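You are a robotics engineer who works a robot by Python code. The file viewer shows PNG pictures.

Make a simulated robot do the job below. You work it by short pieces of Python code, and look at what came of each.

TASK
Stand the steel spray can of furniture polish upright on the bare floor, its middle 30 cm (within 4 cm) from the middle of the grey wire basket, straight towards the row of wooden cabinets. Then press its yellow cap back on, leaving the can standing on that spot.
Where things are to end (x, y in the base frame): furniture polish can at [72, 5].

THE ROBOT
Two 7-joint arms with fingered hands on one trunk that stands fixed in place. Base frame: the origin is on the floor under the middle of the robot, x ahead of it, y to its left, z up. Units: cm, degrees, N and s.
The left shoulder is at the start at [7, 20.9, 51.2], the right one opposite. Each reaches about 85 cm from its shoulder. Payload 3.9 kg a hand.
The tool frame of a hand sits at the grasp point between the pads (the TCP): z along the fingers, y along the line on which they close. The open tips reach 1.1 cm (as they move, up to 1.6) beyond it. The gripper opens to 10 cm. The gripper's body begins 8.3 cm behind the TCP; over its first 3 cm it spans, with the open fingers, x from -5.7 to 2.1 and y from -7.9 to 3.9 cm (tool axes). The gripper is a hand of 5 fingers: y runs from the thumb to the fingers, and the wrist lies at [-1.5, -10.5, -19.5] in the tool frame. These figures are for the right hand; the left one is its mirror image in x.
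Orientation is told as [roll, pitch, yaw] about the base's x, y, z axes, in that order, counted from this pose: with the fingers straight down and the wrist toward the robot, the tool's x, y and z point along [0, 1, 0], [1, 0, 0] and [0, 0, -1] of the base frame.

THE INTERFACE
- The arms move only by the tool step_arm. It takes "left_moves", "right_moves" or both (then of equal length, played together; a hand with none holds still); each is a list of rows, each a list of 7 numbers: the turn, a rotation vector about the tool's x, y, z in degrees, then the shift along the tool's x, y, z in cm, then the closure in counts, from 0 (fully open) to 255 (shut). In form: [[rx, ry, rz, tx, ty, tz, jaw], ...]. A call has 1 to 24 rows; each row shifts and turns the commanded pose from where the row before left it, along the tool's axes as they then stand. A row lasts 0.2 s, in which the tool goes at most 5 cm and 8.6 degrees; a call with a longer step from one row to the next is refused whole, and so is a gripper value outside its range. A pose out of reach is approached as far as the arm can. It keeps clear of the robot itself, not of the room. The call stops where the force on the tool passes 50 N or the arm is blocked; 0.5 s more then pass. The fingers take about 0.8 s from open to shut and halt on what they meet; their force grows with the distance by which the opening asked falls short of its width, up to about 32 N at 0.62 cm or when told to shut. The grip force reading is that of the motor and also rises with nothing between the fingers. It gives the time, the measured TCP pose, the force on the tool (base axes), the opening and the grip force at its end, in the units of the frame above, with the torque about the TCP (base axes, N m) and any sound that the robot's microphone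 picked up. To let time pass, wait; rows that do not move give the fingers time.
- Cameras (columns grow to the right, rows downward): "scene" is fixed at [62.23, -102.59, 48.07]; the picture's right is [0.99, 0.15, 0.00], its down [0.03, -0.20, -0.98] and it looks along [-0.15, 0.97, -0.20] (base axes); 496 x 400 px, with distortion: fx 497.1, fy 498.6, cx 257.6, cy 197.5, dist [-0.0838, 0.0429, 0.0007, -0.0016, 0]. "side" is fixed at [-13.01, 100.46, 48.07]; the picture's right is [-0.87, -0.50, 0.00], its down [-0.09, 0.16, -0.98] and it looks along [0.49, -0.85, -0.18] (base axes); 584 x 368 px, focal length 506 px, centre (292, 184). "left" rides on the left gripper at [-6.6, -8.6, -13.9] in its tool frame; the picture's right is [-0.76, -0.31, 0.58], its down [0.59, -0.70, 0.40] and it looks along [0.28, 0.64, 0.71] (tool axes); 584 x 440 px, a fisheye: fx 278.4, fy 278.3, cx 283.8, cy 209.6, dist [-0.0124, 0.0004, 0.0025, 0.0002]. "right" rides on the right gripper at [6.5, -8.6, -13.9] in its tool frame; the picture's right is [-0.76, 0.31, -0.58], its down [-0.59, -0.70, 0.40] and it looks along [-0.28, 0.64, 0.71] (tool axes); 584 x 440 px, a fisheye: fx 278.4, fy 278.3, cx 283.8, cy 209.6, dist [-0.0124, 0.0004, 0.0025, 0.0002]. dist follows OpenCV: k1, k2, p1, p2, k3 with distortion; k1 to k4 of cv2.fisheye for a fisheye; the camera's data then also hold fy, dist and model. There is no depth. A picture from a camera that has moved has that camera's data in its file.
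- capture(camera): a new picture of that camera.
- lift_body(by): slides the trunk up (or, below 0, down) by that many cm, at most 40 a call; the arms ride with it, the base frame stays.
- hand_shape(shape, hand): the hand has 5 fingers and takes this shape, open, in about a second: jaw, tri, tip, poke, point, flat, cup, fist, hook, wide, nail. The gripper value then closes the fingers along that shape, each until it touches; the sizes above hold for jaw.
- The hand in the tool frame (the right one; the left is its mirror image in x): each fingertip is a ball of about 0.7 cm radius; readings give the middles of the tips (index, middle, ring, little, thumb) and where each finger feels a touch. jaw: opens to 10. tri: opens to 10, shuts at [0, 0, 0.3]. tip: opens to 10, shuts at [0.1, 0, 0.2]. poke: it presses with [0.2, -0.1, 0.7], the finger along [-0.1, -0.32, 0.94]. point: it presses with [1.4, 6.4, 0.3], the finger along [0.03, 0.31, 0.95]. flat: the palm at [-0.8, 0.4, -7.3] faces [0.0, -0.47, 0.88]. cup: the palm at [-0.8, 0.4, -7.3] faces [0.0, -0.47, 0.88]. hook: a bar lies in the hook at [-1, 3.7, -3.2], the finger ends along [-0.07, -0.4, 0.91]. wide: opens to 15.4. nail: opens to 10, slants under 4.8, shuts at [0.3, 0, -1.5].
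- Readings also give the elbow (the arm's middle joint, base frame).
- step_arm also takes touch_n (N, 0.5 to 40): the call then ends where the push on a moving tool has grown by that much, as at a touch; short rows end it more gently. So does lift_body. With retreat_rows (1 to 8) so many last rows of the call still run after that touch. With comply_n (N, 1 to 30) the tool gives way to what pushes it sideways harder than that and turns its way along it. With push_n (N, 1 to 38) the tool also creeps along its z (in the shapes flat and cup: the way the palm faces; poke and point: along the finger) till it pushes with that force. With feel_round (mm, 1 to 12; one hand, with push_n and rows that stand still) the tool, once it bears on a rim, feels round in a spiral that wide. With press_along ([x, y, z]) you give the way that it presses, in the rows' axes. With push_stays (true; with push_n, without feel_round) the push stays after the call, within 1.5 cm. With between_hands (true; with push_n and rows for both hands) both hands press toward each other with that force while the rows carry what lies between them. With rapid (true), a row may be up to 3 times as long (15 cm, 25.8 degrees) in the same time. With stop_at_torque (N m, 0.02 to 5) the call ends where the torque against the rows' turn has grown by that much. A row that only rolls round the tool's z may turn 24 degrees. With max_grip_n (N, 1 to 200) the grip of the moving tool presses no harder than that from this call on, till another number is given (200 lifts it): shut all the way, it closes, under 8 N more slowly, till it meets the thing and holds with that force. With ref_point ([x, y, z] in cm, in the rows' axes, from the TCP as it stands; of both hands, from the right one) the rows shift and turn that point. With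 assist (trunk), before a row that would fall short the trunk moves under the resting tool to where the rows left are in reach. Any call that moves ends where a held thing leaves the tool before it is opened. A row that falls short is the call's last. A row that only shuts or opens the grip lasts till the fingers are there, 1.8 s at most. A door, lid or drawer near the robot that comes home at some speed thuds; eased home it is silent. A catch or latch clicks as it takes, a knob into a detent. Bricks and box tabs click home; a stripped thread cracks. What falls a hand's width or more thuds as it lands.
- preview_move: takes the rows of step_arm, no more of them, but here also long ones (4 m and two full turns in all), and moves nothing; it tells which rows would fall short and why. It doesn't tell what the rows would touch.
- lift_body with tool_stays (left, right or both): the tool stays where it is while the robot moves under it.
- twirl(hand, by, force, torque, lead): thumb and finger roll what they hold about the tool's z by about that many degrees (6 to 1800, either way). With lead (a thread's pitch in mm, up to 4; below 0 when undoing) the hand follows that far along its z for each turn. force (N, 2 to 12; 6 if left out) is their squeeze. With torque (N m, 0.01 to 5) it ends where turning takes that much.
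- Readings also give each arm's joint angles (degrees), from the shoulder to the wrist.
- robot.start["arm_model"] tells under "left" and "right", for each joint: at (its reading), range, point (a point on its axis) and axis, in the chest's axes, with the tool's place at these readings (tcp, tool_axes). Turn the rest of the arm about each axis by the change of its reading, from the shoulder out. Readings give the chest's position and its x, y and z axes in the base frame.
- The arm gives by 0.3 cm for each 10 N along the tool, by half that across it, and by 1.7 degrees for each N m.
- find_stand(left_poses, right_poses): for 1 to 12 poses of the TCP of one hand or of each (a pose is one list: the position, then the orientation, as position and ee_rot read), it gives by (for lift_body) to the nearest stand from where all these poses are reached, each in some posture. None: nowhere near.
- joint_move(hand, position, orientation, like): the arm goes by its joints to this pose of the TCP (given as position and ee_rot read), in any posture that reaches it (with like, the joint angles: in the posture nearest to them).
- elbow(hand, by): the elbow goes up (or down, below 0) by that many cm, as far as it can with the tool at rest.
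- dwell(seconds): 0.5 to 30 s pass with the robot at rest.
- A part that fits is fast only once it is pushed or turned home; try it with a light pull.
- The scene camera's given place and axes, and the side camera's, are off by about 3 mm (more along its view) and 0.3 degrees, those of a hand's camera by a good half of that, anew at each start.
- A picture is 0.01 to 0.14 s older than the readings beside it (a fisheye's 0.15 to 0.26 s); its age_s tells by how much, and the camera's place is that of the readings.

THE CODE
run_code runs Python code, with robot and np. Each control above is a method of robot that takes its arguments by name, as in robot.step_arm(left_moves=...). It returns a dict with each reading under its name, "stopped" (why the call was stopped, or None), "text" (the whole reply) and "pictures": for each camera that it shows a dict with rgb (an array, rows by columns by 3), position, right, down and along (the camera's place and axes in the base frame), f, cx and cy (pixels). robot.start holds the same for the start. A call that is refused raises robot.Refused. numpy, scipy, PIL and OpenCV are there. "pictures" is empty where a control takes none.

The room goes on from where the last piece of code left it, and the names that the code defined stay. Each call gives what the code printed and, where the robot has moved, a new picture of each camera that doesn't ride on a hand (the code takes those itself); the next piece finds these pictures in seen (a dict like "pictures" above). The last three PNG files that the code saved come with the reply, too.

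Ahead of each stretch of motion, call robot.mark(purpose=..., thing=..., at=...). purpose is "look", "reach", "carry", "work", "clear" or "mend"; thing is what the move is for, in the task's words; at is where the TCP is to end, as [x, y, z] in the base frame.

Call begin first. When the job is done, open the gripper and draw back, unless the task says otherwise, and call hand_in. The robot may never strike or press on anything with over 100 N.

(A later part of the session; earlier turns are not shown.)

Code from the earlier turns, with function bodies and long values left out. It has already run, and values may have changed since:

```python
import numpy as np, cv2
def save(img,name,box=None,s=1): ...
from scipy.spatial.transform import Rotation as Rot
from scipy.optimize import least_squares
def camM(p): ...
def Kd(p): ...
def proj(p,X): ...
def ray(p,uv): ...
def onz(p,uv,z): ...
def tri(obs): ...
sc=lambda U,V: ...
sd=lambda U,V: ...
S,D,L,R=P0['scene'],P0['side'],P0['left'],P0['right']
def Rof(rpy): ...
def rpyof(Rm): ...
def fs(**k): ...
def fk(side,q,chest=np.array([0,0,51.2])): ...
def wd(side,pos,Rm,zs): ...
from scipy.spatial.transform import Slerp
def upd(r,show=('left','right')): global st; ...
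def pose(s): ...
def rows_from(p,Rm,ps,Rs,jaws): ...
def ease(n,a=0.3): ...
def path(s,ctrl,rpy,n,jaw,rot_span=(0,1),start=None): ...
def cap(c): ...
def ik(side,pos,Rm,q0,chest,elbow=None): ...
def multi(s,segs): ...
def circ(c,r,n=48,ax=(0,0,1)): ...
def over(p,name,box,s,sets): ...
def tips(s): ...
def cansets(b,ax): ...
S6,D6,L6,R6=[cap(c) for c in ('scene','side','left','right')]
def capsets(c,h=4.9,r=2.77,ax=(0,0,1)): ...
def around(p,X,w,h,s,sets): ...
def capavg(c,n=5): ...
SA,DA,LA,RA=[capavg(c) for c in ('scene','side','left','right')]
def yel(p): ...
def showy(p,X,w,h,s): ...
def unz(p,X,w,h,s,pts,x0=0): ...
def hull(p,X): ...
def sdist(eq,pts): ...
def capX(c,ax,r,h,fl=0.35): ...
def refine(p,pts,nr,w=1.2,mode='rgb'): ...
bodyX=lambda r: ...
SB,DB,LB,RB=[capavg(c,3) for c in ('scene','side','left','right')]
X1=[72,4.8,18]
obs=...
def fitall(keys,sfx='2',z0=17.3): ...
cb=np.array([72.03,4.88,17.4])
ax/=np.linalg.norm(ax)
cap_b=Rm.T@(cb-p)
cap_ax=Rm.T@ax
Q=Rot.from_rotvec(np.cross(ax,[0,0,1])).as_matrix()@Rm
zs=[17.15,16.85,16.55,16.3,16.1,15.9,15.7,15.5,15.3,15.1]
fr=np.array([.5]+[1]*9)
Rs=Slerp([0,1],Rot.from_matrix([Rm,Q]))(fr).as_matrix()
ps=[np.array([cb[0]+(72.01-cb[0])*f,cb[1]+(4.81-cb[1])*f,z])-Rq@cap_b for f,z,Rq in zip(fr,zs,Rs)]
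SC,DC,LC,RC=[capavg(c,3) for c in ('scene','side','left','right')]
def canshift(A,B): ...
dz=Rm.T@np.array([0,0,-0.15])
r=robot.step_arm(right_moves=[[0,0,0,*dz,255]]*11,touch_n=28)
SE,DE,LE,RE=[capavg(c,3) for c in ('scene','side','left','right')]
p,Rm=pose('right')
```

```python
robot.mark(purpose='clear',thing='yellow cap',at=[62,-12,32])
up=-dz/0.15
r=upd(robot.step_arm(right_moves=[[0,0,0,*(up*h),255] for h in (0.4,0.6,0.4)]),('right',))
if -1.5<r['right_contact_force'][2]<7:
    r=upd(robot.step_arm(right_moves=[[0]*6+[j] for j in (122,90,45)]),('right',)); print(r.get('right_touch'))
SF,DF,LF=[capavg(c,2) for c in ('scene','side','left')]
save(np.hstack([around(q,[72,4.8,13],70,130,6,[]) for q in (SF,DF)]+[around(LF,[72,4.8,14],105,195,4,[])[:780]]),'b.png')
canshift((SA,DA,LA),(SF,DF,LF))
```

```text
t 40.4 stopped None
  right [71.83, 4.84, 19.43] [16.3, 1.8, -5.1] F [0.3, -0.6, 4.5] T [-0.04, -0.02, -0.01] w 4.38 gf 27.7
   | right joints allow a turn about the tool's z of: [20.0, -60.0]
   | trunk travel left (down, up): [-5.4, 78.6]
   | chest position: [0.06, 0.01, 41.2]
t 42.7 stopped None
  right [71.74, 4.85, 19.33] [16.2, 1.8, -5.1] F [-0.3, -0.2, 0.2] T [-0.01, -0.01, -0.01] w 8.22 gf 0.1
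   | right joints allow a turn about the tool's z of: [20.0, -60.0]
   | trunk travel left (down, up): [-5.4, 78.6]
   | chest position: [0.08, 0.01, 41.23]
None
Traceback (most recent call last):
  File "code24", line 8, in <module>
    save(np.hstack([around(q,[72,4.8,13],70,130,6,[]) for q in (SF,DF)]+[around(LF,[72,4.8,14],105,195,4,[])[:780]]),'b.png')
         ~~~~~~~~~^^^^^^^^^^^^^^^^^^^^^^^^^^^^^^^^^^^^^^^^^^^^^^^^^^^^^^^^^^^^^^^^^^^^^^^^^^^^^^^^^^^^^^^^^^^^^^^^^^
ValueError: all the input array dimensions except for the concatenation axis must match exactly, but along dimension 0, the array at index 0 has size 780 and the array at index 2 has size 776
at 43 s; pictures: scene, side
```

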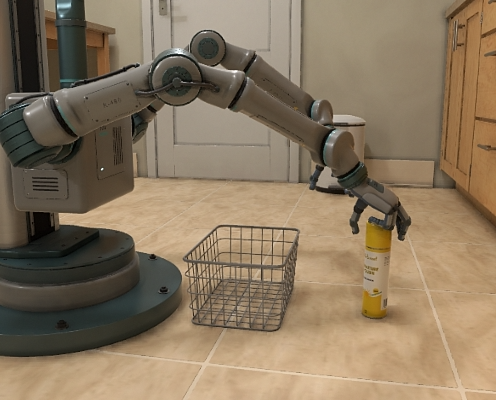

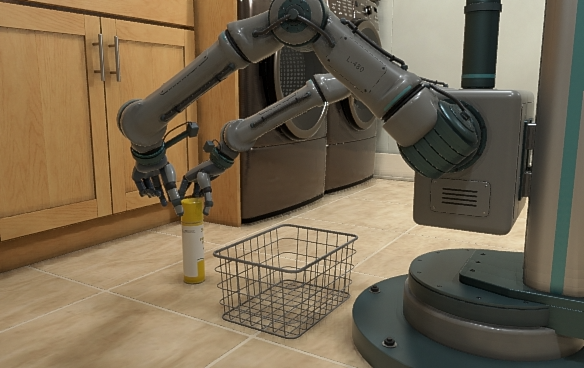

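```python
p,Rm=pose('right')
rows=path('right',[p+[0,-0.5,5],p+[-0.5,-2.5,10.5],[63,-11,31]],[16,1,-3],12,[30,10]+[0]*10,rot_span=(0.4,1))
pv=robot.preview_move(right_moves=rows)['text']; print(pv); print(path.last)
assert 'every row' in pv
robot.mark(purpose='clear',thing='yellow cap',at=[63,-11,31])
r=upd(robot.step_arm(right_moves=rows))
SG,DG,LG,RG=[capavg(c,3) for c in ('scene','side','left','right')]
canshift((S6,D6,L6),(SG,DG,LG))
cn=cansets([72,4.8,0],[0,0,1])[2:]
save(np.hstack([around(q,[72,4.8,11],60,120,7,cn) for q in (SG,DG)]+[around(q,[72,4.8,13],100,140,6,cn) for q in (LG,RG)]),'a.png')
for a,b,box in ((S,SG,(185,255,300,335)),(D,DG,(262,290,350,340))):
    g=lambda q:np.float32(q['rgb'].mean(2))[box[1]:box[3],box[0]:box[2]].copy()
    print('basket shift px',np.round(cv2.phaseCorrelate(g(a),g(b))[0],2))
print('from basket middle',np.linalg.norm(np.array([72,4.8])-[42.25,6.7]))
```

```text
every row is in reach
right fingertips at the last pose, as now bent (base frame): [[67.9, -10.4, 30.8], [67.8, -12.0, 30.1], [61.3, -14.3, 34.2], [61.4, -15.5, 34.7], [58.2, -10.7, 30.7]]
[[ 71.74   4.81  19.75]
 [ 71.73   4.66  20.99]
 [ 71.7    4.35  23.06]
 [ 71.58   3.72  25.91]
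 [ 70.94   2.21  28.28]
 [ 69.53  -0.25  29.29]
 [ 68.02  -2.78  29.91]
 [ 66.48  -5.32  30.35]
 [ 64.97  -7.81  30.68]
 [ 63.88  -9.58  30.87]
 [ 63.22 -10.65  30.97]
 [ 63.   -11.    31.  ]]
t 45.6 stopped None
  left [60.84, 23.12, 24.96] [-17.2, 0.3, -34.6] F [0.6, 0.1, 0.1] T [0.03, 0.0, -0.01] w 10.01 gf 0.1
  right [63.09, -10.98, 30.74] [15.9, 1.1, -2.7] F [-0.3, 0.6, 0.1] T [-0.03, 0.0, 0.0] w 9.96 gf 0.1
   | right joints allow a turn about the tool's z of: [60.0, -120.0]
   | trunk travel left (down, up): [-5.4, 78.6]
   | chest position: [0.08, 0.01, 41.15]
[ 0.08 -0.07] [-0.09 -0.06] [-0.31  0.23] 
basket shift px [-0.04  0.05]
basket shift px [0.21 0.09]
from basket middle 29.810610527126077
at 46 s; pictures: scene, side
```

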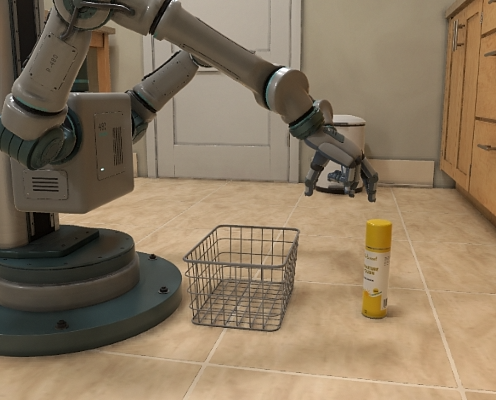

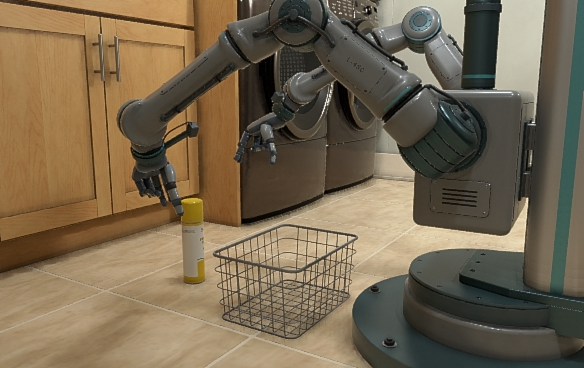

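View /workdir/runs/start0/a.png

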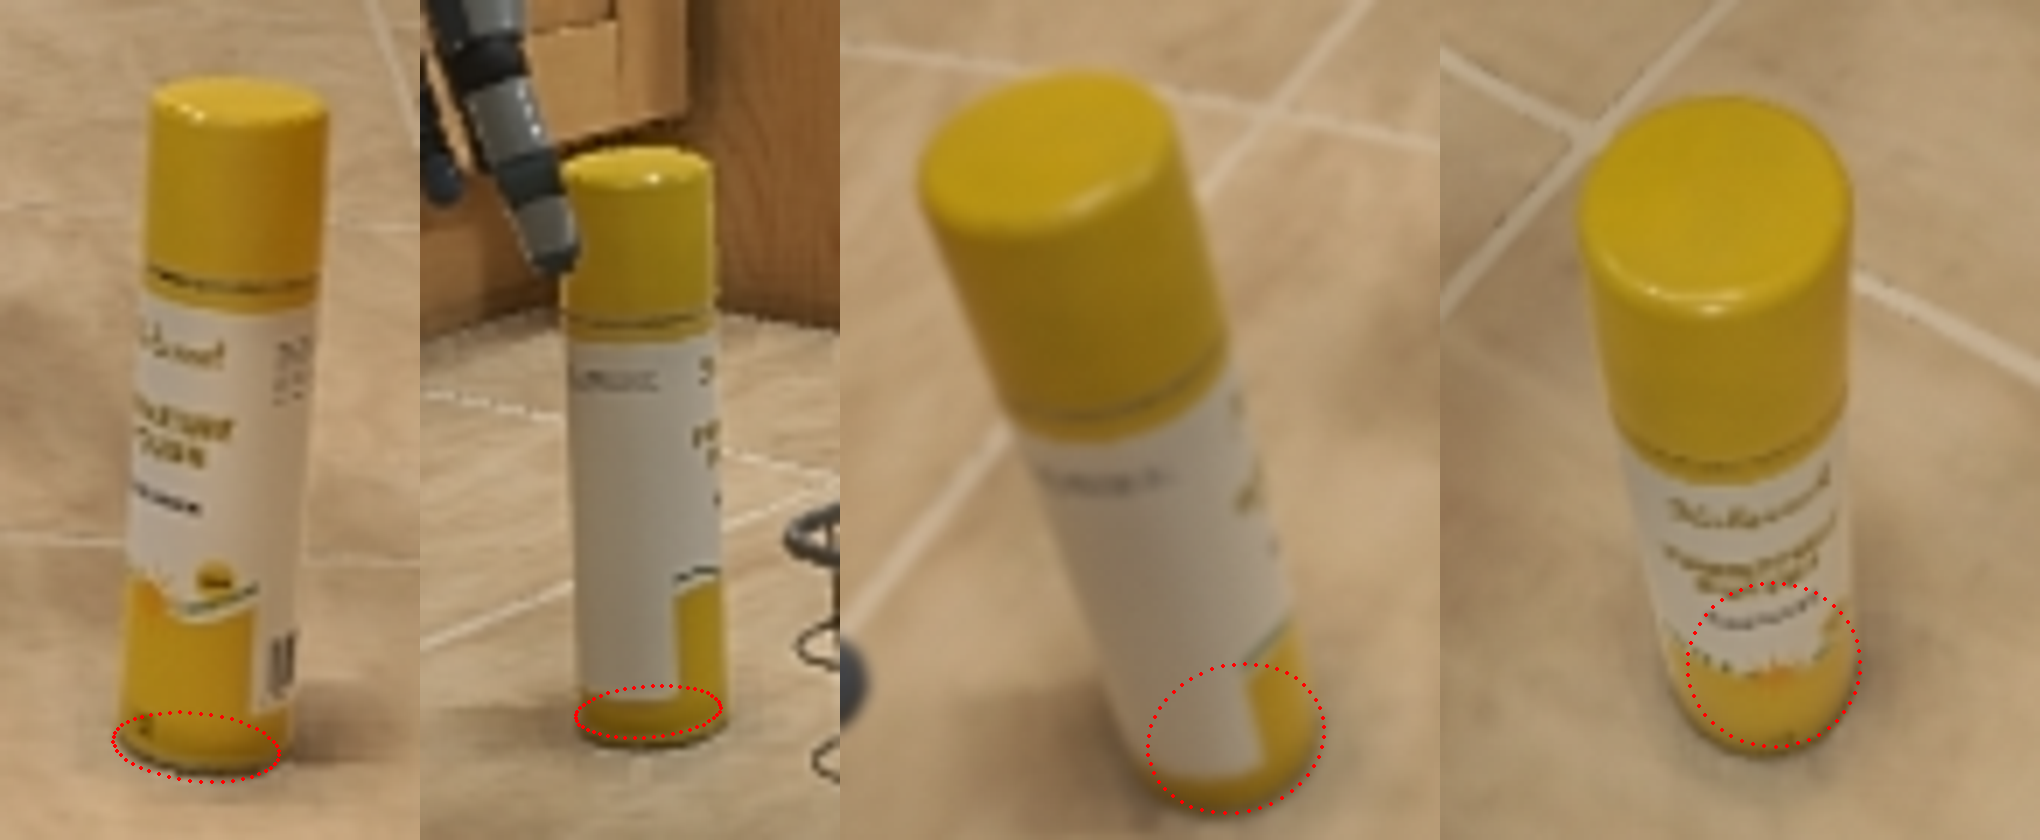

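Request:
hand_in()

```text
Handed in.
```

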